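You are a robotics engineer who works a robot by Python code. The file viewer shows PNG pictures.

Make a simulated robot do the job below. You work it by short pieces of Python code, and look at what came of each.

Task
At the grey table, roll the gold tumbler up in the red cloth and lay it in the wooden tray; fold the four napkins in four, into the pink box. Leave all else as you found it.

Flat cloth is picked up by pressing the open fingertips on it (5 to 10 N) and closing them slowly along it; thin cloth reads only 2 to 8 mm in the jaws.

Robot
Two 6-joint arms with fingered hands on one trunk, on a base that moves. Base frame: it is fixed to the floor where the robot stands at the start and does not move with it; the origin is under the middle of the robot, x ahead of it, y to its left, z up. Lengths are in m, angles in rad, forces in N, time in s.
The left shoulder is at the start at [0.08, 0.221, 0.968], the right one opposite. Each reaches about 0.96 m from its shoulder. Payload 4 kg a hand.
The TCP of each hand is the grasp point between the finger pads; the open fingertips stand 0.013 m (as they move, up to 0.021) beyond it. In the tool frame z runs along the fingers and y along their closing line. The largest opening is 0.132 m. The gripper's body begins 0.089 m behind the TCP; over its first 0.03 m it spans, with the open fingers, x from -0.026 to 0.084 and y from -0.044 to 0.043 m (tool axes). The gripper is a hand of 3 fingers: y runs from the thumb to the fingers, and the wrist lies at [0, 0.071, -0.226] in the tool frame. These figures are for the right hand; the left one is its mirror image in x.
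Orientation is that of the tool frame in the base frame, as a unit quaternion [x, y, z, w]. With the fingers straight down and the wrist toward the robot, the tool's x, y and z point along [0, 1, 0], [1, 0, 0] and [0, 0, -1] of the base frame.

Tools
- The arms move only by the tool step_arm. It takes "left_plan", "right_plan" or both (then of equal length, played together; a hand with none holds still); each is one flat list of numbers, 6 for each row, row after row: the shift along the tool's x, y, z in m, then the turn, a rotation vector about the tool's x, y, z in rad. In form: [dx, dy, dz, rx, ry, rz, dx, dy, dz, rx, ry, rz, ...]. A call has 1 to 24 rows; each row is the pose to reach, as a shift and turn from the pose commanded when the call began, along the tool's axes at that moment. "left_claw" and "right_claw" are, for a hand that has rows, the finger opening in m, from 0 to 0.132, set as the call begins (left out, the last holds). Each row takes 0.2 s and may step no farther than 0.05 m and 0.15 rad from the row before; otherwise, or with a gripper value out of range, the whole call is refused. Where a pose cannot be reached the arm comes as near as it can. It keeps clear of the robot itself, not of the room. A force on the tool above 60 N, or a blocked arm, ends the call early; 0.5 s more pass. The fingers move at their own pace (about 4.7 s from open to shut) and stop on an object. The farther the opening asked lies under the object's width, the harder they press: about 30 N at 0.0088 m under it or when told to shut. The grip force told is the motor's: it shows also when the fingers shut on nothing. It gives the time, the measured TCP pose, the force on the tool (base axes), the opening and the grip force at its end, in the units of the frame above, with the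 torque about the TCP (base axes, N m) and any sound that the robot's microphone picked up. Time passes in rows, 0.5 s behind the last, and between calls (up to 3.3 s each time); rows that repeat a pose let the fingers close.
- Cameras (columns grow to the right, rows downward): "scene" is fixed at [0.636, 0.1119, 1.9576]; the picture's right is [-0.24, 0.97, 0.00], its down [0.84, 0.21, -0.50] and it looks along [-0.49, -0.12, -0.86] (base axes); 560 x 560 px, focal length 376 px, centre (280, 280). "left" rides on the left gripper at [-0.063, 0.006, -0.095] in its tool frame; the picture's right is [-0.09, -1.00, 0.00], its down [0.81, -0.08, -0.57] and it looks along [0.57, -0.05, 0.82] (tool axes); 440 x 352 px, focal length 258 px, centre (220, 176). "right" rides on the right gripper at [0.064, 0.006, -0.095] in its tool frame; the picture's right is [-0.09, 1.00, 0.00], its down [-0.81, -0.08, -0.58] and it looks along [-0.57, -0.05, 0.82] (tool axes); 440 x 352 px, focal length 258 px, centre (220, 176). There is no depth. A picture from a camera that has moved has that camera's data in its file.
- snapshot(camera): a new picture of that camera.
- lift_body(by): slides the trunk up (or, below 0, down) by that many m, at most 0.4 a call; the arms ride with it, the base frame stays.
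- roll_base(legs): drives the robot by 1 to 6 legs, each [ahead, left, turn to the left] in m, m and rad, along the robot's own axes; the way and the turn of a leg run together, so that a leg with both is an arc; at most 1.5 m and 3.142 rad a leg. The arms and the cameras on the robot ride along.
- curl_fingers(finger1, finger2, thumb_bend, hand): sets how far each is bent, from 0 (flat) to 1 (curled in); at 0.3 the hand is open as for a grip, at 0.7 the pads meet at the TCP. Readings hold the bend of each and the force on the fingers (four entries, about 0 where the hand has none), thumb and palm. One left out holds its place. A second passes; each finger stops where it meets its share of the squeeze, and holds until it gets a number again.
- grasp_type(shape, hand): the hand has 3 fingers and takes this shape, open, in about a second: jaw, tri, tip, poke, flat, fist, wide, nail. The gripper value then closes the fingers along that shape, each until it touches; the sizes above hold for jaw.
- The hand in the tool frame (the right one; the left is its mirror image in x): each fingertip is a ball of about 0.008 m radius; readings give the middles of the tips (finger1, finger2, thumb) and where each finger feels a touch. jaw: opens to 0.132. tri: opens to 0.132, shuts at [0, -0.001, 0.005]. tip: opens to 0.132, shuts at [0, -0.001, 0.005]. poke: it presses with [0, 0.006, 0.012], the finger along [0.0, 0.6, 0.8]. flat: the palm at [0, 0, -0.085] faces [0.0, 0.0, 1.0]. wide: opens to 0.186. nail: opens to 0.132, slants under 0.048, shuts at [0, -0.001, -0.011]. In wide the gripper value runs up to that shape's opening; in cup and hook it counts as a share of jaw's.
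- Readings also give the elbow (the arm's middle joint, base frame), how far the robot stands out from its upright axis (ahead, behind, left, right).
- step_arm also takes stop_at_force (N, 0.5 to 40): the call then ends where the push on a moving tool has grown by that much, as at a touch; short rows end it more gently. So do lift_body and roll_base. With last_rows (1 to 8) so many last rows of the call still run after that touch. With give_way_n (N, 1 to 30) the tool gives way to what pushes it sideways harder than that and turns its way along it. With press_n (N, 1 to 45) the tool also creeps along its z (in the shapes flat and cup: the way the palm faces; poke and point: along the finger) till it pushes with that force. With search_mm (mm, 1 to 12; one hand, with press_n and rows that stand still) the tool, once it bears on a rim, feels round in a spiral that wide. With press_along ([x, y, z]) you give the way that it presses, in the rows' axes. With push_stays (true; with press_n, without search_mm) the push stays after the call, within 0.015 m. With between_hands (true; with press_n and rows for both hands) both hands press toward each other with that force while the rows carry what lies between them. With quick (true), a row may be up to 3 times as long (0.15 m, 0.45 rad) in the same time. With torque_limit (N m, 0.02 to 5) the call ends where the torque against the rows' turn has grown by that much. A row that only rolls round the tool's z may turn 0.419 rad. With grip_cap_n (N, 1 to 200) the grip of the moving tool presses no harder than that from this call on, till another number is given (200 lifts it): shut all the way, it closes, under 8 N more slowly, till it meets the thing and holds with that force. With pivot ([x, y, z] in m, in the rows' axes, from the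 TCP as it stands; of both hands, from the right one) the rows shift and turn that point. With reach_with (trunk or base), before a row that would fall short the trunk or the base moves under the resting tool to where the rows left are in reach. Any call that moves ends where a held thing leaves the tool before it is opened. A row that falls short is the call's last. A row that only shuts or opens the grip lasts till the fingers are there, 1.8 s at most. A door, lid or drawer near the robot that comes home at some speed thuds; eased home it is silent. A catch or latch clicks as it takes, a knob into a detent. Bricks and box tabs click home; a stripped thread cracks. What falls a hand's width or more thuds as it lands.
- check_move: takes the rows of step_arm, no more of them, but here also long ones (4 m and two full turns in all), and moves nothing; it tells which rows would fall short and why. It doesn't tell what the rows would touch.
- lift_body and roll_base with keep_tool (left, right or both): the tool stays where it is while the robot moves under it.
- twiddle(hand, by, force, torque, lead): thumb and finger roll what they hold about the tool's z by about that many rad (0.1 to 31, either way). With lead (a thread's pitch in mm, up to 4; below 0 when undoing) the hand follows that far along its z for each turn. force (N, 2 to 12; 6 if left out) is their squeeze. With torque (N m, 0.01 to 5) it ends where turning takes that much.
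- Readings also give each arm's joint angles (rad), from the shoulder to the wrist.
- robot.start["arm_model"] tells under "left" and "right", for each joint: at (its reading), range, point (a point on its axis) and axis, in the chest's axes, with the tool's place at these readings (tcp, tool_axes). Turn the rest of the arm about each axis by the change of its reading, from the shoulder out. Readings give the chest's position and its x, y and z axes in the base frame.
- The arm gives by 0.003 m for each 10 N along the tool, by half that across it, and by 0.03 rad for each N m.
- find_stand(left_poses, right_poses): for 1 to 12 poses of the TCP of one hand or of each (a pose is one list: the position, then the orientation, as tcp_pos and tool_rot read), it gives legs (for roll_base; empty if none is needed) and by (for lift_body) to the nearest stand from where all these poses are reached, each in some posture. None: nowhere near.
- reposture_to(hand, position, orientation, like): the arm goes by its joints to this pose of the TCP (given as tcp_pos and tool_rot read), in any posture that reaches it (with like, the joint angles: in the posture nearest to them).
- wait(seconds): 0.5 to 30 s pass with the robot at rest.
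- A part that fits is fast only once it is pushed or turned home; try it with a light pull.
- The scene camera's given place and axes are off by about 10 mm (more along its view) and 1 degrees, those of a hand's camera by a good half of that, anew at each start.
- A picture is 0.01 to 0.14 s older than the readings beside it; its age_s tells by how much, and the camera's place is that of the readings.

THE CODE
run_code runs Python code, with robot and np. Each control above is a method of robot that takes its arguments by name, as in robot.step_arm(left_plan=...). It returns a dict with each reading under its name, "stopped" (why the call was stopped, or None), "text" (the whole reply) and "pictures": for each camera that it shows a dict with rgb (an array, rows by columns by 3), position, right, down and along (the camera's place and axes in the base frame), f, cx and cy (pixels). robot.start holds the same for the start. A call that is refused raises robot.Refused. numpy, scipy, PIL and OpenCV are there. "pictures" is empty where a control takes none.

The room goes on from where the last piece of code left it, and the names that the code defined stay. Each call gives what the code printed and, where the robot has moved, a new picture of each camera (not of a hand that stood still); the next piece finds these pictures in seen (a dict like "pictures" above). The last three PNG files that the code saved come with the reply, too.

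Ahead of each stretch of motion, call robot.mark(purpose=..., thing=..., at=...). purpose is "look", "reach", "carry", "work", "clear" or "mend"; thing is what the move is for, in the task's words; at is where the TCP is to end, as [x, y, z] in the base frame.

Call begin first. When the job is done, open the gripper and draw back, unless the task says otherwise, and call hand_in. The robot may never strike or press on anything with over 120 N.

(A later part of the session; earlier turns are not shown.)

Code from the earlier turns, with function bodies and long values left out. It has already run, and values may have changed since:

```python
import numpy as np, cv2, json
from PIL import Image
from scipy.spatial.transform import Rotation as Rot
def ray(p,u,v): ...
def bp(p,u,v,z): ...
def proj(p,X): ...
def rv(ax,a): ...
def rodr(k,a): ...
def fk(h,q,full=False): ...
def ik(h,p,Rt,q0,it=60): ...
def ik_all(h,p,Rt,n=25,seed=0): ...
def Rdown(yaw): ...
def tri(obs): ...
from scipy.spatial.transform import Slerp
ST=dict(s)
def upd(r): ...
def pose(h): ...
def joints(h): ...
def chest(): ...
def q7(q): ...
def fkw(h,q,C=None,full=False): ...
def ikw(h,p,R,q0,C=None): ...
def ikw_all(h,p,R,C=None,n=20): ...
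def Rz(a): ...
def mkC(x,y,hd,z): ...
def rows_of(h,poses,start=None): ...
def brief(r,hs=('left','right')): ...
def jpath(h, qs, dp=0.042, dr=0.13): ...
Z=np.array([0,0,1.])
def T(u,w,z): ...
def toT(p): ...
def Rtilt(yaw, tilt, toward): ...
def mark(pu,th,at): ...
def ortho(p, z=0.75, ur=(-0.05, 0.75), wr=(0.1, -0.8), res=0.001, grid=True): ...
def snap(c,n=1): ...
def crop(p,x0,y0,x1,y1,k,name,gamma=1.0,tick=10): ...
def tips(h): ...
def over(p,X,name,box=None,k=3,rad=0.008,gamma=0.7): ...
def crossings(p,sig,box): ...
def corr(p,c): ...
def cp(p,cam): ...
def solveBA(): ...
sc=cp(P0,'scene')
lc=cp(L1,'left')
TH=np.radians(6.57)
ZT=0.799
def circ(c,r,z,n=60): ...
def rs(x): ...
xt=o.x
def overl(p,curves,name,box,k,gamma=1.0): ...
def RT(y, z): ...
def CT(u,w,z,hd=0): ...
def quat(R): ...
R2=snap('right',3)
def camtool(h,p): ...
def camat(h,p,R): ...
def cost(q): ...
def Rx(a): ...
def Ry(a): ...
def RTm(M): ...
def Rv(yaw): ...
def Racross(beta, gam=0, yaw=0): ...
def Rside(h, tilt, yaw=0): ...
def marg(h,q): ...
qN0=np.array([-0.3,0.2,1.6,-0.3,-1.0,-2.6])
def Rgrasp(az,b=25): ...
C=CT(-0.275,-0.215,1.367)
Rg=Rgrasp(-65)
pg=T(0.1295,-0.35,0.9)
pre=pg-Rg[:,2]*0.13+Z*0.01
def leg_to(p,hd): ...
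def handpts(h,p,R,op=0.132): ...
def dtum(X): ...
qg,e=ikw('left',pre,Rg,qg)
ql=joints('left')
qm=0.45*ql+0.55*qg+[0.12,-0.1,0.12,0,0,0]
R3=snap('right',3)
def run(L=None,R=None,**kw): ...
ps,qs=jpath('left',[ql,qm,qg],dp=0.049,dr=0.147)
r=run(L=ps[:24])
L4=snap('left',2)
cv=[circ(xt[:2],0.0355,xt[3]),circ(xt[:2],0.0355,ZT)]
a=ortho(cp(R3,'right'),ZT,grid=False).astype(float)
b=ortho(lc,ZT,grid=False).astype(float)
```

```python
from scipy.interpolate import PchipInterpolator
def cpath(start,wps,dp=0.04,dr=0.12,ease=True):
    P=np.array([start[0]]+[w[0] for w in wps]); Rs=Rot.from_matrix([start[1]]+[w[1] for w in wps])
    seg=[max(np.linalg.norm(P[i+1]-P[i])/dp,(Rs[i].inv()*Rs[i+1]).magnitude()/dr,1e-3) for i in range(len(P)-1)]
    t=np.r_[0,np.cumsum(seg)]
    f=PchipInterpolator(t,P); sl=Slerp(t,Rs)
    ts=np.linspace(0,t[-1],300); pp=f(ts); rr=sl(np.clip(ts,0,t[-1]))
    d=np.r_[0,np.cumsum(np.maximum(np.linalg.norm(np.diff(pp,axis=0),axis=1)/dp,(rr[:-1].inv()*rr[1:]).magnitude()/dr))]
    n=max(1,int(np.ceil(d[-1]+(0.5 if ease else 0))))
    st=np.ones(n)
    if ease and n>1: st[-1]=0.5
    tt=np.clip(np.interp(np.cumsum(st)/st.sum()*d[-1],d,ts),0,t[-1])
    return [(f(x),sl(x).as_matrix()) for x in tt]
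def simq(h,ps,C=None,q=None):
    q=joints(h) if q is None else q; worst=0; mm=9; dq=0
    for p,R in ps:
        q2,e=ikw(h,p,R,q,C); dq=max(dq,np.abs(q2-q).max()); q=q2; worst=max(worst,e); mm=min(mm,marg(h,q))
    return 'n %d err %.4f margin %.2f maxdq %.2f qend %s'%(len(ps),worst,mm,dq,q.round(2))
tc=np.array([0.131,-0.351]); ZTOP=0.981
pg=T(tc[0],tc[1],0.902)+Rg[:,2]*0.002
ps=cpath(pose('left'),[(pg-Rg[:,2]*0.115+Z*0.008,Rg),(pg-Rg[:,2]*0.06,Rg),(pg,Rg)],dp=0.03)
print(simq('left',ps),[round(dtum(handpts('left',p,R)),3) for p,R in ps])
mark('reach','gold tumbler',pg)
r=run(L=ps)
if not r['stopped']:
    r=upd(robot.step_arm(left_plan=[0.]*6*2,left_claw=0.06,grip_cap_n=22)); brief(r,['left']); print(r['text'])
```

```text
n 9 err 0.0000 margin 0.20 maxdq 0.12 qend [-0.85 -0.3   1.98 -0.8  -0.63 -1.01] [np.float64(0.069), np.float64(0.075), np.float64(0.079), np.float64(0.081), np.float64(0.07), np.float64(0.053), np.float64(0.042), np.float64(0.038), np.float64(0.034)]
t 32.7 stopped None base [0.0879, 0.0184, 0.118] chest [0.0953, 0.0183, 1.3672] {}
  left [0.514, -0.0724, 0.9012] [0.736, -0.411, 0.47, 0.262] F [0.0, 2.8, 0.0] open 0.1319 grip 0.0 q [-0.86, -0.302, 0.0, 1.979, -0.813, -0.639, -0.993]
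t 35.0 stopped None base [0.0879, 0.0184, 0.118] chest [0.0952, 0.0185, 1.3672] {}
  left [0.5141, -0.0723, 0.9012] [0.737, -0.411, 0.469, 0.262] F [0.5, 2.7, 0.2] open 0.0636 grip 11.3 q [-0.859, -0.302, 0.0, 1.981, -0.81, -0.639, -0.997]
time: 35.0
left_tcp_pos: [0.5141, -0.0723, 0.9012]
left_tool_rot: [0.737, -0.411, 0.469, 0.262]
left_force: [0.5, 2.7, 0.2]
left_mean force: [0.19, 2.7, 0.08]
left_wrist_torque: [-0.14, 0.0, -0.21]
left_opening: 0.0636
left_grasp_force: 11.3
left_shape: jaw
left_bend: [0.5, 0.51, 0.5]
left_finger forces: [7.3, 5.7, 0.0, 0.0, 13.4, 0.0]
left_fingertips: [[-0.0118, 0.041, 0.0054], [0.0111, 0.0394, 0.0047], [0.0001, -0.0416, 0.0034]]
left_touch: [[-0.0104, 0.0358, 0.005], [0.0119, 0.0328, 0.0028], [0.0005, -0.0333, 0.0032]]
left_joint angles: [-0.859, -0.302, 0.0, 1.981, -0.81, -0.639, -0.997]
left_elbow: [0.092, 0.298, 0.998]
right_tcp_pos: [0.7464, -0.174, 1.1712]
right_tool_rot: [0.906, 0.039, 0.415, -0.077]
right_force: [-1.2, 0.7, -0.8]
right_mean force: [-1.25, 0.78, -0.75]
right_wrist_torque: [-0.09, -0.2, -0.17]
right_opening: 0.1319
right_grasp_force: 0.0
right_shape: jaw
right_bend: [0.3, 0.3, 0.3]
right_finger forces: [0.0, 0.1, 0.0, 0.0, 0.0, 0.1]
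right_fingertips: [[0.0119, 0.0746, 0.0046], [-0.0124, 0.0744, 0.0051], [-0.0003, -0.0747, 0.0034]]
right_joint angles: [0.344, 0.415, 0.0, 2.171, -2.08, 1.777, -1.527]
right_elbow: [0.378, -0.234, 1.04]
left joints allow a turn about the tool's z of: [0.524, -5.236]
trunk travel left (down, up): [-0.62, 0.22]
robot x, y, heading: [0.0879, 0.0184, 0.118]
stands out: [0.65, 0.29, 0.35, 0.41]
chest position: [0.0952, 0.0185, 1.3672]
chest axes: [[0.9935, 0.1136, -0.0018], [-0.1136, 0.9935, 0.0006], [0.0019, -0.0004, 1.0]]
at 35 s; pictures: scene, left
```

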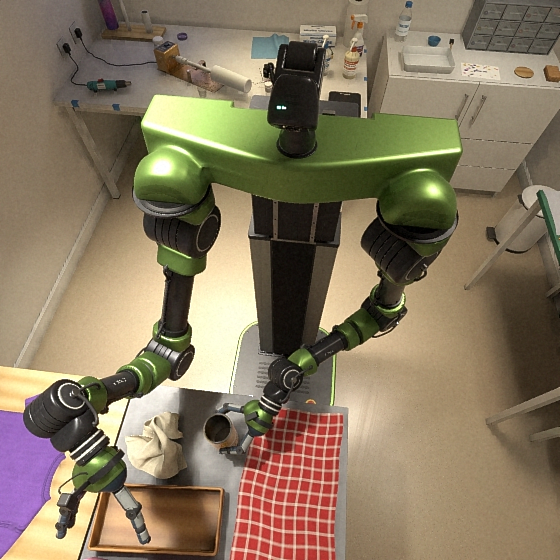

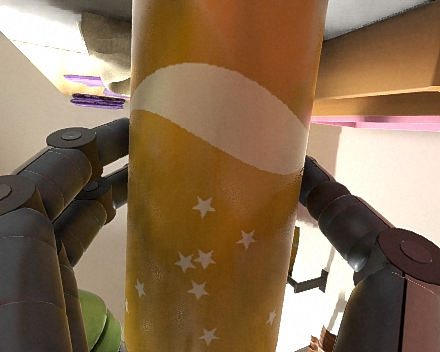

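```python
L5=cp(seen['left'],'left'); p0,R0_=pose('left')
def plane(p,a,b):
    n=np.cross(ray(p,*a)[1],ray(p,*b)[1]); return n/np.linalg.norm(n)
n1=plane(L5,(133,10),(127,340)); n2=plane(L5,(325,20),(294,300))
mid=ray(L5,220,176)[1]; n1*=np.sign(n1@mid); n2*=np.sign(n2@mid)
ax=np.cross(n1,n2); ax/=np.linalg.norm(ax); ax*=np.sign(ax[2])
for rr in (0.034,0.0355,0.037):
    X=np.linalg.solve(np.array([n1,n2,Z]),[n1@L5['position']+rr,n2@L5['position']+rr,0.89]); print(rr,ax,toT(X),R0_.T@(X-p0))
ctool=R0_.T@(T(tc[0],tc[1],(ZT+ZTOP)/2)-p0); atool=R0_.T@Z; print(ctool,atool)
Rl=Racross(25); print(Rz(-TH)@Rl@atool)
cl_=T(0.235,-0.152,ZT+0.002+0.0355); pl=cl_-Rl@ctool
ps=cpath((p0,R0_),[(p0+Z*0.03,R0_),(T(0.2,-0.22,0.945),Slerp([0,1],Rot.from_matrix([R0_,Rl]))(0.6).as_matrix()),(pl+Z*0.06,Rl),(pl+Z*0.012,Rl)],dp=0.03,dr=0.11)
print(simq('left',ps))
def low(p,R):
    a=R@atool; return (p+R@ctool)[2]-0.091*abs(a[2])-0.0355*np.sqrt(max(0,1-a[2]**2))-ZT
print([round(low(p,R),3) for p,R in ps])
```

```text
0.034 [-0.0154  0.054   0.9984] [ 0.1308 -0.3417  0.89  ] [-0.0149 -0.0039 -0.0054]
0.0355 [-0.0154  0.054   0.9984] [ 0.1329 -0.3458  0.89  ] [-0.013  -0.0041 -0.0013]
0.037 [-0.0154  0.054   0.9984] [ 0.135  -0.3498  0.89  ] [-0.011  -0.0043  0.0028]
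[-0.0113 -0.0002  0.0023] [ 0.906   0.0007 -0.4232]
[-0.0007 -1.      0.0006]
n 18 err 0.0000 margin 0.22 maxdq 0.20 qend [-0.63  0.18  1.63 -0.7  -1.42 -2.7 ]
[np.float64(0.03), np.float64(0.031), np.float64(0.032), np.float64(0.034), np.float64(0.036), np.float64(0.039), np.float64(0.043), np.float64(0.048), np.float64(0.054), np.float64(0.06), np.float64(0.065), np.float64(0.068), np.float64(0.069), np.float64(0.068), np.float64(0.065), np.float64(0.058), np.float64(0.029), np.float64(0.014)]
at 35 s; pictures: none, as the robot has not moved
```

```python
mark('carry','gold tumbler',pl)
r=run(L=ps,left_claw=0.054,grip_cap_n=22)
print(r['left_touch'],r['left_finger forces'],r['left_wrist_torque'])
if not r['stopped']:
    p,R=pose('left')
    r=run(L=[(pl+Z*z,Rl) for z in (0.008,0.004,0.0,-0.003,-0.006,-0.009)],stop_at_force=4)
    print(toT(pose('left')[0]+pose('left')[1]@ctool))
```

```text
t 39.1 stopped None base [0.0879, 0.0184, 0.118] chest [0.0963, 0.0182, 1.3672] {}
  left [0.5943, 0.128, 0.8454] [0.729, -0.649, -0.163, -0.144] F [1.5, -0.6, -2.3] open 0.0624 grip 22.2 q [-0.635, 0.178, 0.0, 1.637, -0.707, -1.424, -2.704]
[[-0.0102, 0.0349, 0.0067], [0.0109, 0.0332, 0.0027], [-0.0003, -0.0337, 0.0033]] [12.5, 9.9, 0.0, 0.0, 23.0, 0.0] [-0.02, 0.23, 0.13]
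t 40.9 stopped stopped in row 6 (left hand): the force on the tool changed by as much as was asked; the commanded pose now lies on the row's line, as far along as the tool got base [0.0879, 0.0184, 0.118] chest [0.0965, 0.018, 1.3671] {}
  left [0.5951, 0.1284, 0.8319] [0.729, -0.65, -0.163, -0.143] F [1.3, -1.0, -0.5] open 0.0624 grip 21.7 q [-0.634, 0.176, 0.0, 1.602, -0.71, -1.395, -2.679]
[ 0.2356 -0.1522  0.8346]
at 41 s; pictures: scene, left
```

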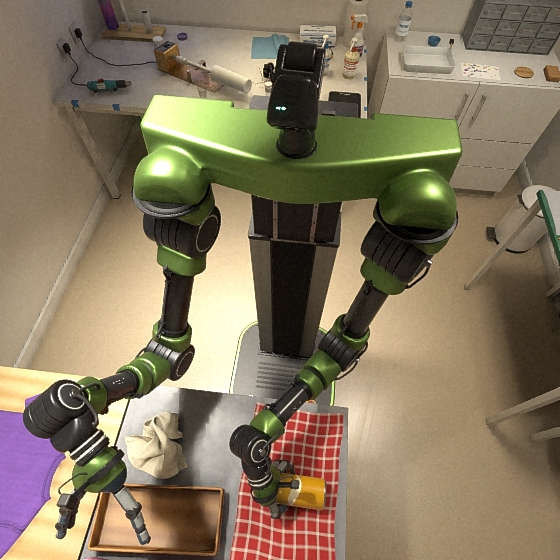

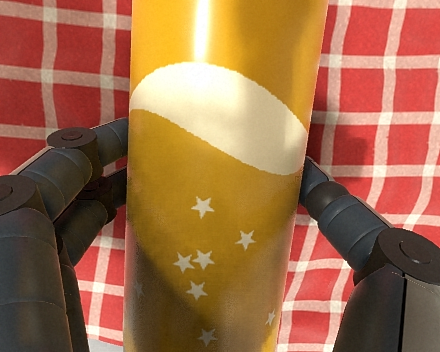

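```python
im=ortho(sc,ZT+0.001,ur=(-0.03,0.12),wr=(0.02,-0.32),res=0.0004,grid=False).astype(int)
red=(im[...,0]-im[...,1]>25)|(im[...,0]-im[...,2]>35)
for w in(-0.085,-0.22):
    col=red[:,int((0.02-w)/0.0004)-10:int((0.02-w)/0.0004)+10].mean(1)>0.5
    print(w,0.12-np.nonzero(col)[0].max()*0.0004)
Image.fromarray(ortho(sc,ZT+0.001,ur=(-0.03,0.17),wr=(0.02,-0.32),res=0.0004)).save('a.png')
mark('clear','gold tumbler',pl+Z*0.1)
r=upd(robot.step_arm(left_plan=[0.]*6,left_claw=0.098)); brief(r,['left'])
R0v=Racross(0)
p,R=pose('left')
pLa=T(0.058,-0.085,0.87)
ps=cpath((p,R),[(p-R[:,2]*0.02+Z*0.05,R),(T(0.16,-0.12,0.915),Racross(12)),(pLa,R0v)],dp=0.035)
print(simq('left',ps))
mark('reach','red cloth',pLa)
r=run(L=ps,left_claw=0.036,grip_cap_n=200)
pRa=T(0.058,-0.235,0.93)
qr,e=ikw('right',pRa,R0v,qN0); qa=joints('right'); print(qr,e)
for t in np.linspace(0,1,9):
    o=fkw('right',qa+(qr-qa)*t,None,True); print(toT(o[0]).round(2),toT(o[2][2]).round(2),toT(o[2][4]).round(2))
```

```text
-0.085 -0.029600000000000015
-0.22 -0.014800000000000008
t 42.1 stopped None base [0.0879, 0.0184, 0.118] chest [0.096, 0.0181, 1.3672] {}
  left [0.5944, 0.1285, 0.8314] [0.729, -0.65, -0.162, -0.143] F [1.5, -1.1, -0.5] open 0.0974 grip 0.1 q [-0.635, 0.175, 0.0, 1.602, -0.71, -1.393, -2.677]
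n 9 err 0.0000 margin 0.19 maxdq 0.16 qend [-0.46 -0.46  2.38 -0.3  -1.29 -2.69]
t 44.6 stopped None base [0.0879, 0.0184, 0.118] chest [0.0949, 0.0187, 1.3672] {}
  left [0.41, 0.1866, 0.8701] [0.745, -0.667, 0.002, -0.001] F [1.3, 0.1, 0.1] open 0.0356 grip 0.1 q [-0.459, -0.463, 0.0, 2.381, -0.3, -1.279, -2.693]
[-0.8315 -0.1801  2.3573 -0.4961 -1.6525 -2.4877] 6.143661669905327e-08
[ 0.35 -0.48  1.17] [-0.02 -0.5   1.04] [ 0.18 -0.57  1.31]
[ 0.37 -0.37  1.25] [-0.04 -0.47  1.03] [ 0.18 -0.51  1.29]
[ 0.36 -0.31  1.31] [-0.06 -0.44  1.02] [ 0.18 -0.45  1.26]
[ 0.35 -0.3   1.35] [-0.09 -0.43  1.01] [ 0.16 -0.4   1.24]
[ 0.35 -0.3   1.32] [-0.12 -0.42  1.  ] [ 0.14 -0.35  1.22]
[ 0.34 -0.3   1.24] [-0.15 -0.42  0.99] [ 0.11 -0.31  1.2 ]
[ 0.3  -0.27  1.12] [-0.17 -0.42  0.99] [ 0.07 -0.28  1.19]
[ 0.2  -0.24  1.01] [-0.2  -0.44  0.99] [ 0.03 -0.25  1.17]
[ 0.06 -0.24  0.93] [-0.22 -0.46  0.99] [-0.01 -0.23  1.16]
at 45 s; pictures: scene, left, a.png
```

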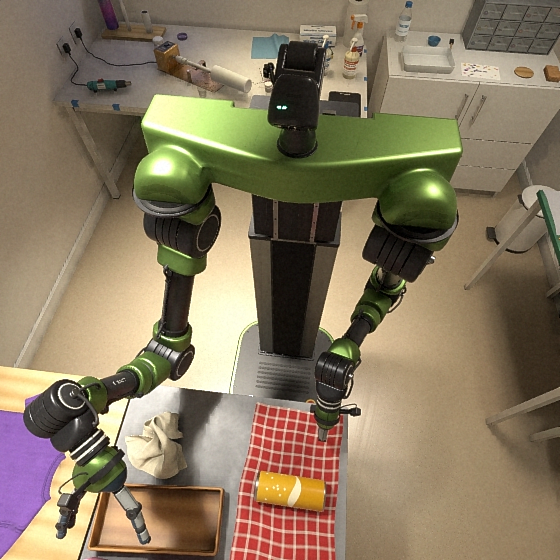

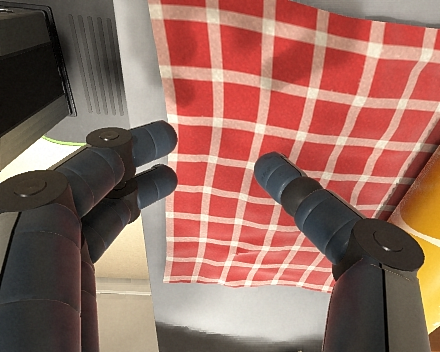

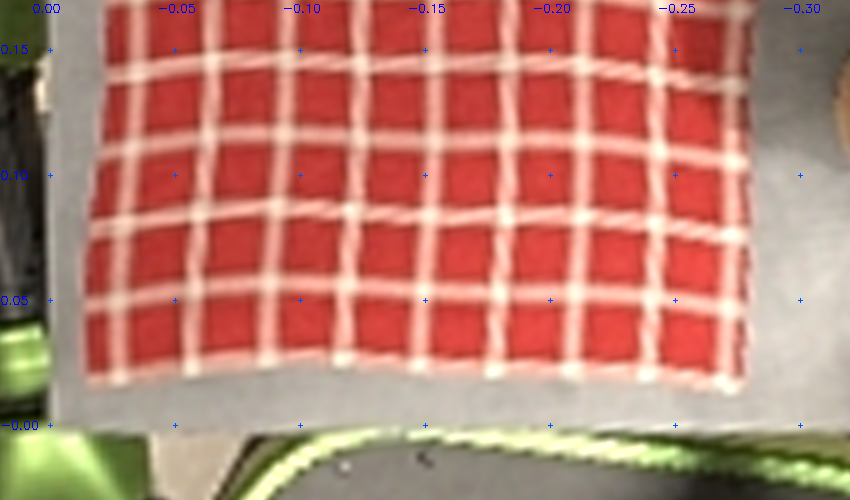

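```python
pRb=T(0.17,-0.27,1.05); RRb=Racross(0,30)
qr,e=ikw('right',pRb,RRb,qN0); print(qr,e)
mark('reach','red cloth',T(0.05,-0.22,0.815))
try:
    r=upd(robot.reposture_to(hand='right',position=[float(x) for x in pRb],orientation=quat(RRb),like=q7(qr))); brief(r)
except robot.Refused as e: print('refused',e)
```

```text
[-0.7132 -0.1289  2.5009 -0.6869 -1.3201 -2.6535] 2.109290824576115e-07
t 49.7 stopped None base [0.0879, 0.0184, 0.118] chest [0.0937, 0.0195, 1.3672] {}
  left [0.4095, 0.1872, 0.87] [0.745, -0.667, 0.002, -0.001] F [1.1, 0.2, 0.1] open 0.0356 grip 0.0 q [-0.457, -0.459, 0.0, 2.379, -0.3, -1.281, -2.695]
  right [0.5424, 0.0157, 1.0504] [0.721, -0.643, 0.173, -0.193] F [-0.8, 0.4, -0.6] open 0.1319 grip 0.0 q [-0.716, -0.131, 0.0, 2.506, -0.691, -1.319, -2.653]
at 50 s; pictures: scene, right
```

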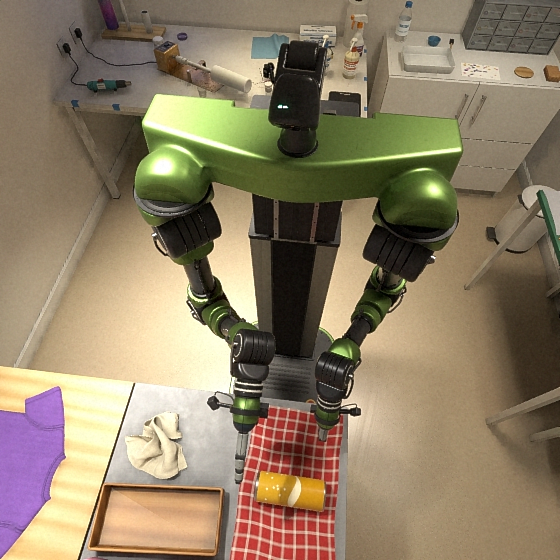

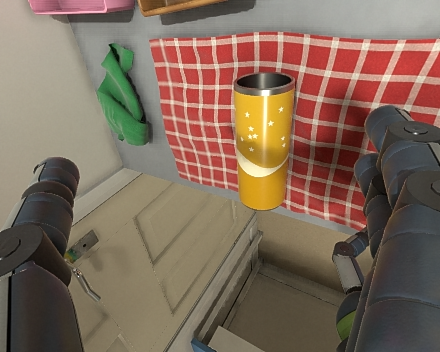

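```python
def resamp(start,ps,n):
    P=np.array([start[0]]+[p for p,R in ps]); Rs=Rot.from_matrix([start[1]]+[R for p,R in ps]); t=np.arange(len(P))
    f=PchipInterpolator(t,P); sl=Slerp(t,Rs)
    return [(f(x),sl(min(x,t[-1])).as_matrix()) for x in np.linspace(0,t[-1],n+1)[1:]]
def both(wl,wr,nmin=0,**k):
    a=cpath(pose('left'),wl,**k); b=cpath(pose('right'),wr,**k); n=max(len(a),len(b),nmin)
    return resamp(pose('left'),a,n),resamp(pose('right'),b,n)
def still(hs,n,**kw):
    r=upd(robot.step_arm(**{h+'_plan':[0.]*6*n for h in hs},**kw)); brief(r,hs); return r
ZC=0.801
pl_=T(0.058,-0.08,ZC+0.017); pr_=T(0.052,-0.225,ZC+0.017)
a,b=both([(pl_+Z*0.015,R0v),(pl_,R0v)],[(T(0.08,-0.235,0.92),Racross(0,6)),(pr_+Z*0.03,R0v),(pr_,R0v)],nmin=15,dp=0.03)
print(simq('left',a),simq('right',b))
mark('reach','red cloth',(pl_+pr_)/2)
r=run(L=a,R=b,right_claw=0.036)
if not r['stopped']:
    mark('work','red cloth',(pl_+pr_)/2)
    r=still(['left','right'],4,press_n=7); print(r['text'][:300])
    for h in('left','right'): print(toT(tips(h)),ST[h+'_finger forces'])
```

```text
n 15 err 0.0000 margin 0.20 maxdq 0.02 qend [-0.44 -0.48  2.24 -0.31 -1.13 -2.66] n 15 err 0.0000 margin 0.08 maxdq 0.05 qend [-0.87 -0.27  2.09 -0.52 -1.36 -2.28]
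t 53.3 stopped None base [0.0879, 0.0184, 0.118] chest [0.0935, 0.0194, 1.3672] {}
  left [0.4094, 0.1915, 0.8181] [0.747, -0.665, -0.001, 0.002] F [0.9, 0.1, 0.4] open 0.0356 grip 0.0 q [-0.435, -0.483, 0.0, 2.241, -0.304, -1.129, -2.662]
  right [0.419, 0.0458, 0.8178] [0.745, -0.667, 0.0, -0.002] F [-0.1, -0.5, 0.4] open 0.035 grip 0.2 q [-0.874, -0.283, 0.0, 2.1, -0.531, -1.353, -2.272]
t 54.4 stopped None base [0.0878, 0.0184, 0.118] chest [0.0922, 0.0192, 1.3675] {}
  left [0.4091, 0.1907, 0.8147] [0.747, -0.665, 0.001, 0.001] F [0.0, 0.2, 8.7] open 0.0361 grip 0.0 q [-0.44, -0.483, 0.0, 2.231, -0.309, -1.119, -2.655]
  right [0.4187, 0.046, 0.8145] [0.745, -0.667, -0.002, -0.003] F [-0.7, -0.2, 6.8] open 0.0353 grip 0.1 q [-0.871, -0.281, 0.0, 2.089, -0.527, -1.342, -2.269]
time: 54.4
left_tcp_pos: [0.4091, 0.1907, 0.8147]
left_tool_rot: [0.747, -0.665, 0.001, 0.001]
left_force: [0.0, 0.2, 8.7]
left_mean force: [0.84, 0.2, 4.01]
left_wrist_torque: [0.03, 0.27, 0.03]
left_opening: 0.0361
left_grasp_force: 0.0
left_shape: jaw
left_bend: [0.59, 0.59, 0.59]
left_finger for
[[ 0.0315 -0.0677  0.8095]
 [ 0.0322 -0.092   0.8103]
 [ 0.0848 -0.0799  0.8106]] [0.0, 0.0, 0.1, 0.0, 0.1, 0.0]
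[[ 0.0256 -0.2373  0.8097]
 [ 0.0258 -0.2129  0.809 ]
 [ 0.078  -0.2246  0.811 ]] [0.1, 0.0, 0.1, 0.0, 0.1, 0.0]
at 54 s; pictures: scene, right, left
```

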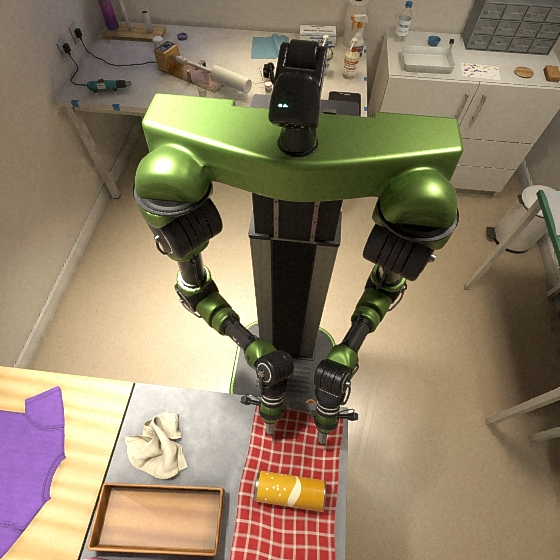

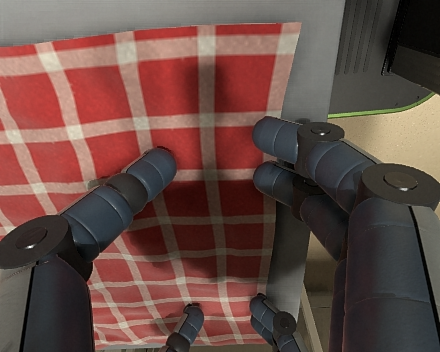

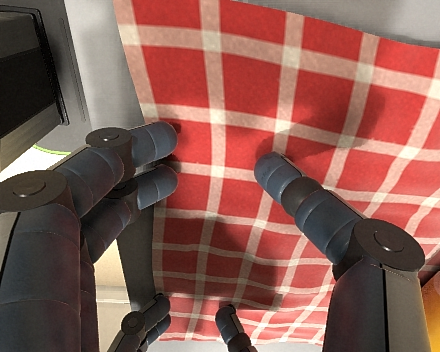

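```python
r=still(['left','right'],8,press_n=7,left_claw=0.0,right_claw=0.0,grip_cap_n=200)
for h in('left','right'): print(toT(tips(h)),ST[h+'_finger forces'],r.get(h+'_touch'))
a=snap('left'); b=snap('right')
Image.fromarray(np.hstack([a['rgb'],b['rgb']])).resize((1760,704),Image.LANCZOS).save('a.png')
```

```text
t 59.0 stopped None base [0.0879, 0.0184, 0.118] chest [0.0928, 0.0191, 1.3673] {}
  left [0.4094, 0.1898, 0.814] [0.747, -0.665, 0.001, 0.0] F [1.6, -2.7, 7.1] open 0.0 grip 30.2 q [-0.443, -0.483, 0.0, 2.229, -0.312, -1.115, -2.649]
  right [0.4202, 0.0468, 0.816] [0.746, -0.666, 0.0, -0.002] F [1.2, 1.9, 7.1] open 0.0 grip 30.6 q [-0.871, -0.278, 0.0, 2.091, -0.529, -1.347, -2.272]
[[ 0.0547 -0.0686  0.8088]
 [ 0.0556 -0.0934  0.8098]
 [ 0.065  -0.082   0.8112]] [0.0, 0.0, 0.1, 0.1, 0.0, 0.0] None
[[ 0.0487 -0.2363  0.8105]
 [ 0.0486 -0.212   0.8109]
 [ 0.0552 -0.2241  0.8131]] [0.0, 0.0, 0.0, 0.0, 0.0, 0.0] None
at 59 s; pictures: scene, right, left, a.png
```

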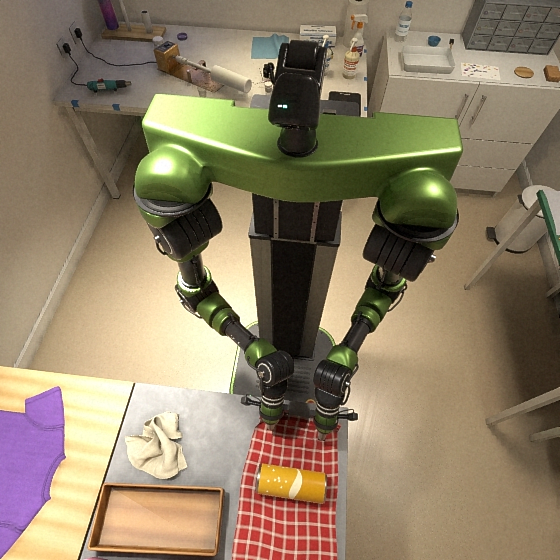

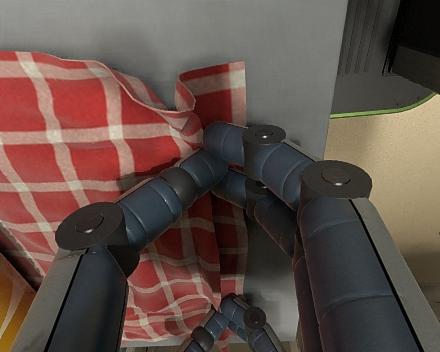

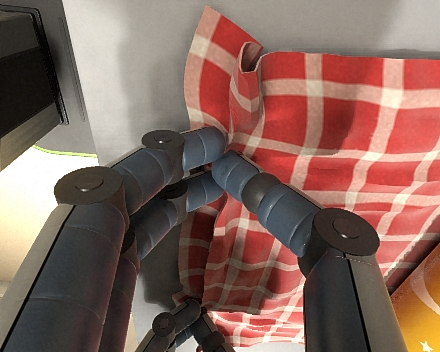

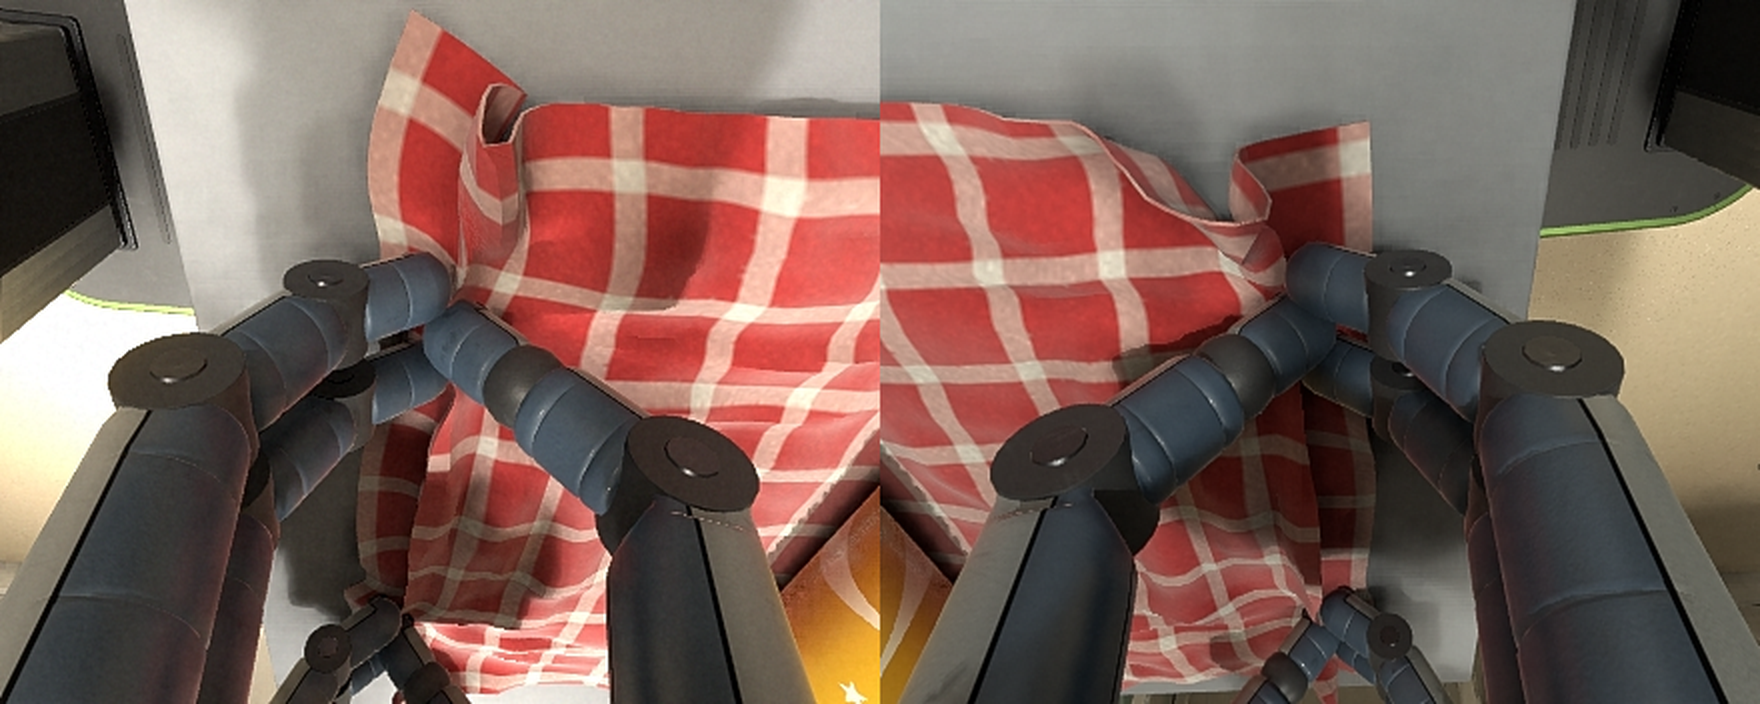

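```python
wl,wr=toT(pose('left')[0])[1],toT(pose('right')[0])[1]
def two(seq): return both([(T(u,wl,z),Racross(0,g)) for u,z,g in seq],[(T(u,wr,z),Racross(0,g)) for u,z,g in seq],dp=0.018)
a,b=two([(0.06,0.84,0),(0.09,0.885,-3),(0.135,0.92,-6)])
print(simq('left',a),simq('right',b))
mark('work','red cloth',T(0.3,-0.152,0.865))
r=run(L=a,R=b)
def show2(name='a.png'):
    a=snap('left'); b=snap('right')
    Image.fromarray(np.hstack([a['rgb'],b['rgb']])).resize((1760,704),Image.LANCZOS).save(name); return cp(a,'left'),cp(b,'right')
show2(); Sx=cp(snap('scene',2),'scene'); Image.fromarray(ortho(Sx,0.836,ur=(-0.03,0.45),wr=(0.05,-0.4),res=0.0005)).save('b.png')
```

```text
n 9 err 0.0000 margin 0.10 maxdq 0.07 qend [-0.29 -0.12  2.28 -0.16 -1.59 -2.9 ] n 9 err 0.0000 margin 0.35 maxdq 0.05 qend [-0.64  0.03  2.12 -0.34 -1.66 -2.62]
t 61.4 stopped None base [0.0879, 0.0184, 0.118] chest [0.0944, 0.0195, 1.3672] {}
  left [0.4864, 0.1999, 0.9174] [0.745, -0.665, -0.034, 0.038] F [0.3, 0.3, -0.3] open 0.0 grip 29.7 q [-0.295, -0.126, 0.0, 2.286, -0.164, -1.587, -2.897]
  right [0.5021, 0.0557, 0.9175] [0.746, -0.664, -0.035, 0.04] F [0.1, -0.8, 0.2] open 0.0 grip 3.5 q [-0.641, 0.023, 0.0, 2.131, -0.342, -1.653, -2.621]
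at 62 s; pictures: scene, right, left, a.png, b.png
```

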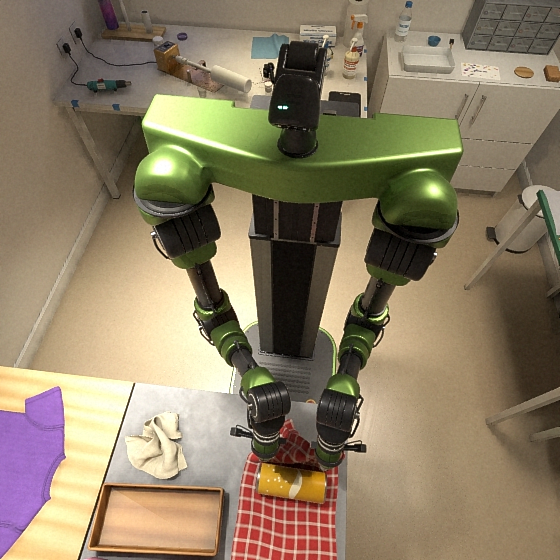

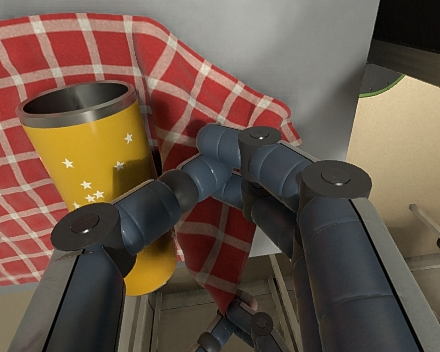

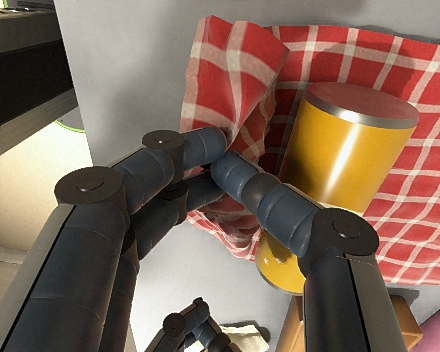

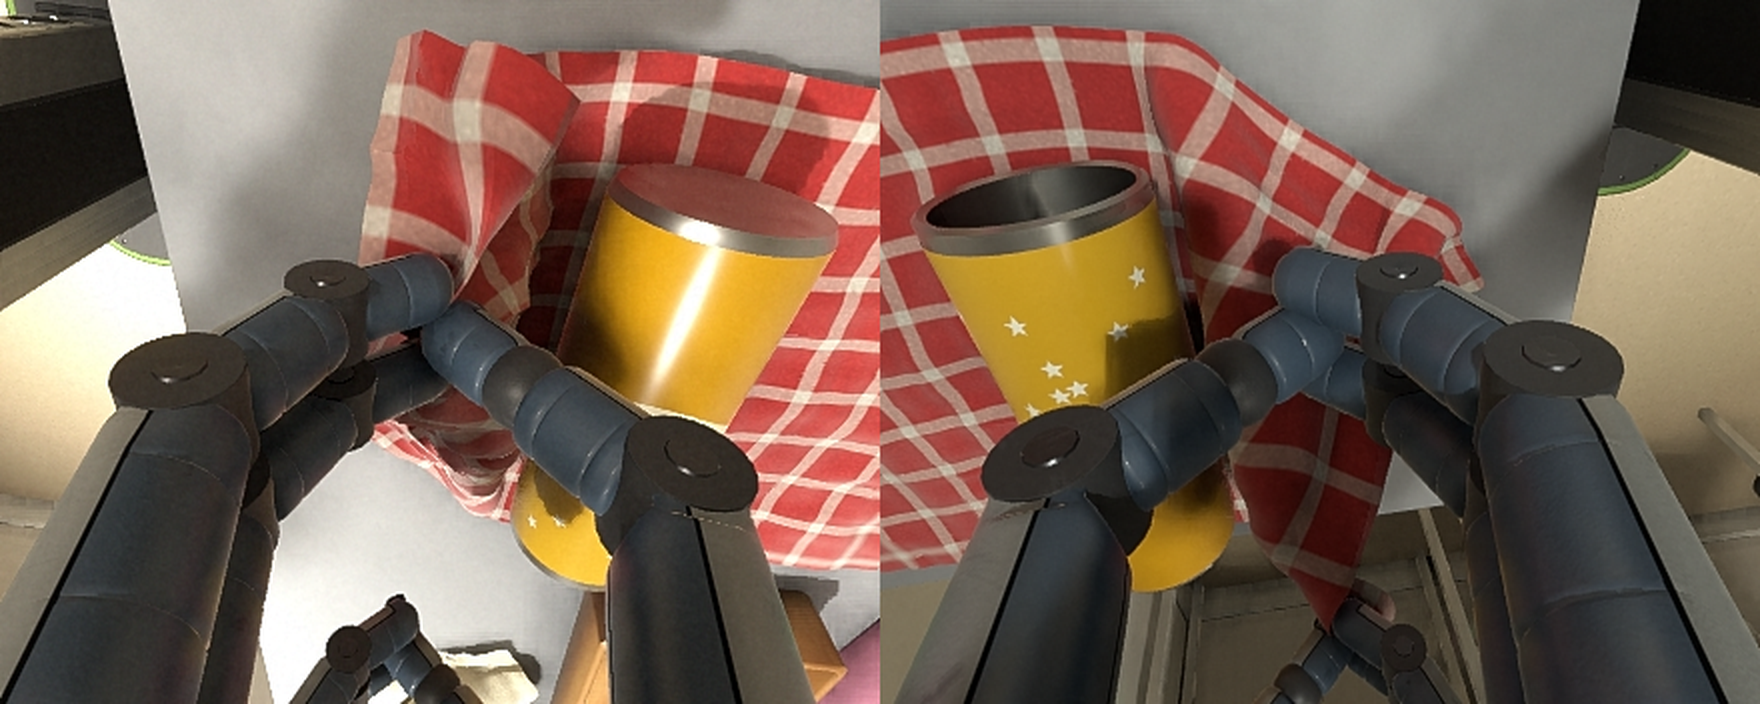

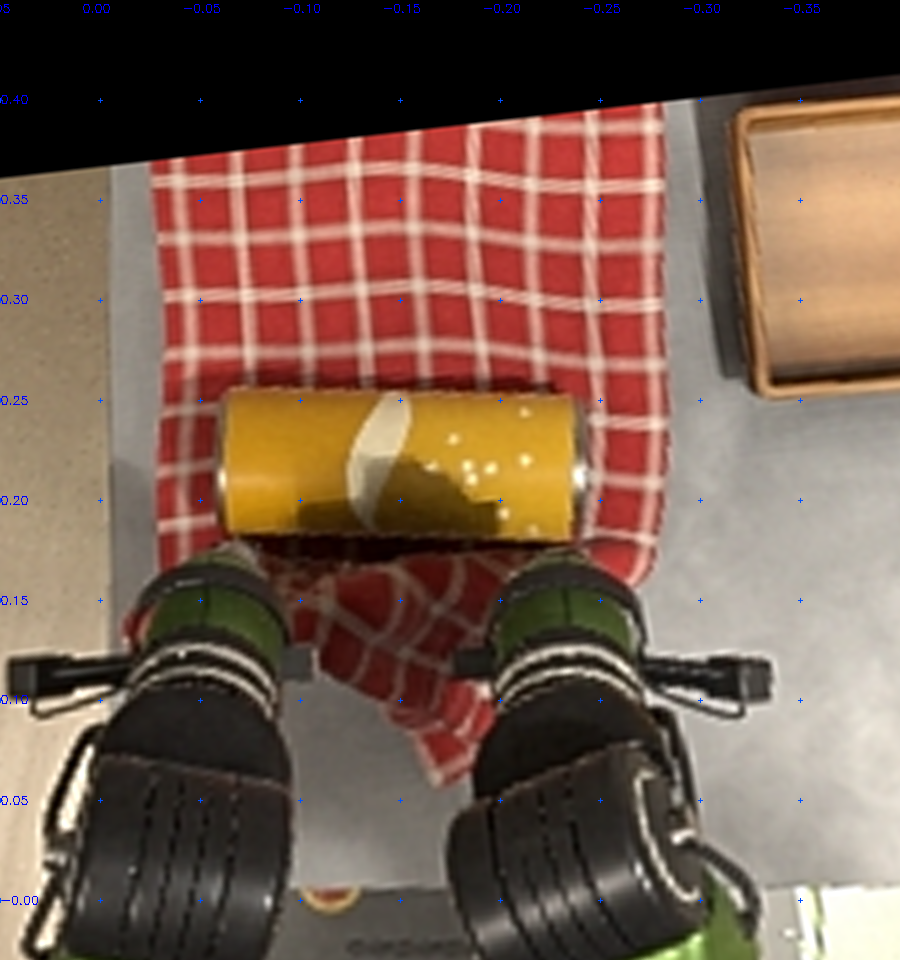

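```python
for h in('left','right'): print(h,ST[h+'_fingertips'],ST[h+'_bend'],ST[h+'_finger forces'])
la,ra=cp(snap('left',3),'left'),cp(snap('right',3),'right')
crop(ra,120,0,330,330,4,'a.png',0.75)
Sx=cp(snap('scene',6),'scene'); crop(Sx,235,400,345,500,10,'b.png',0.7)
Image.fromarray(ortho(ra,0.804,ur=(0.0,0.3),wr=(-0.02,-0.34),res=0.0003)).save('c.png')
```

```text
left [[-0.0121, 0.0045, 0.0043], [0.0122, 0.0024, 0.0042], [0.0005, -0.0073, 0.0023]] [0.72, 0.72, 0.73] [0.0, 0.0, 0.1, 0.1, 0.0, 0.0]
right [[0.012, 0.0004, 0.0025], [-0.0114, 0.0009, 0.0035], [0.0004, 0.0, 0.0014]] [0.73, 0.73, 0.73] [0.0, 0.0, 0.0, 0.0, 0.0, 0.0]
at 62 s; pictures: a.png, b.png, c.png
```

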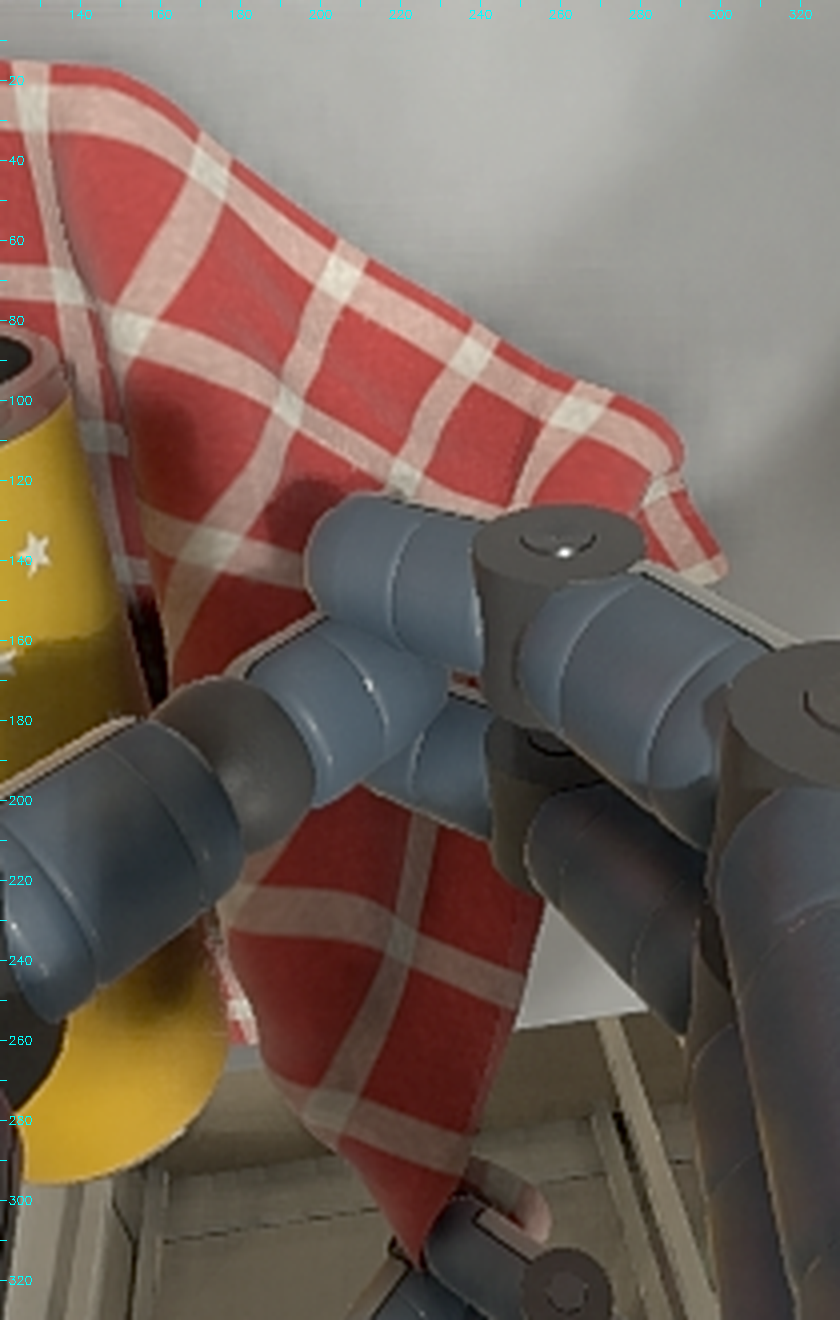

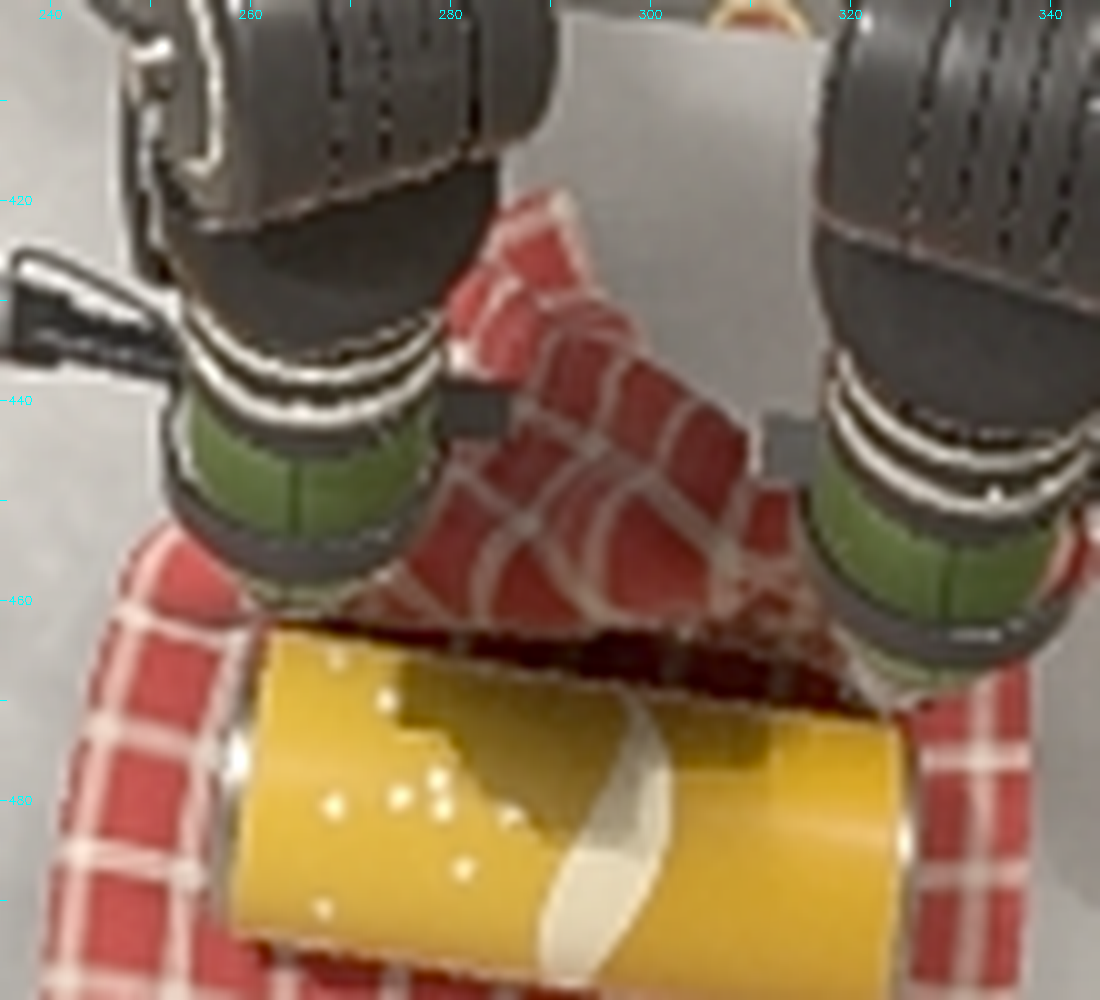

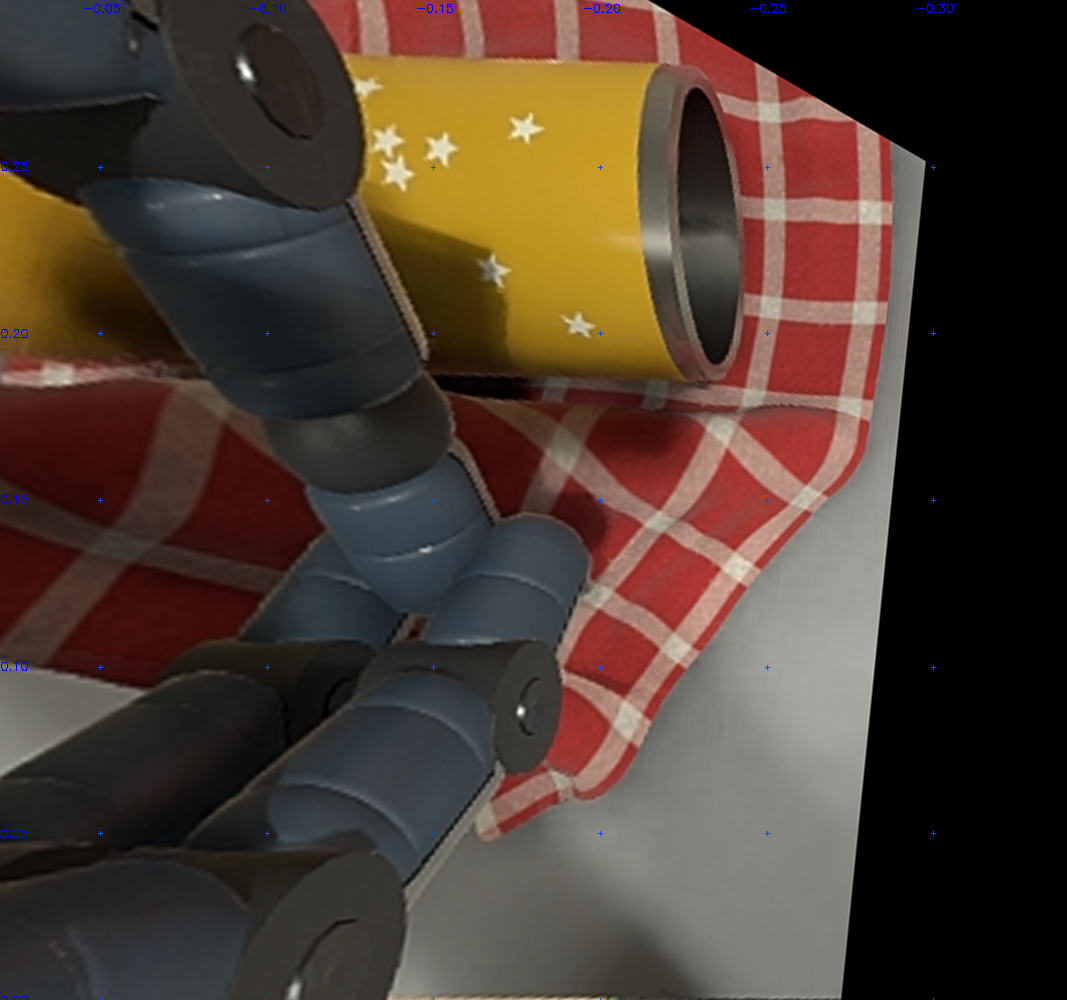

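```python
mark('mend','red cloth',T(0.085,-0.195,0.815))
r=upd(robot.grasp_type(shape='tip',hand='right')); brief(r,['right']); print(r['right_fingertips'],r['right_bend'])
la,ra=show2()
```

```text
t 62.5 stopped None base [0.0879, 0.0184, 0.118] chest [0.0946, 0.0196, 1.3672] {}
  right [0.5023, 0.0556, 0.917] [0.746, -0.664, -0.034, 0.041] F [0.0, -0.9, 0.2] open 0.1319 grip 0.0 q [-0.641, 0.023, 0.0, 2.129, -0.342, -1.653, -2.621]
[[0.0123, 0.0726, 0.0068], [-0.0127, 0.0684, 0.0104], [-0.0001, -0.073, 0.0048]] [0.29, 0.32, 0.3]
at 63 s; pictures: scene, right, a.png
```

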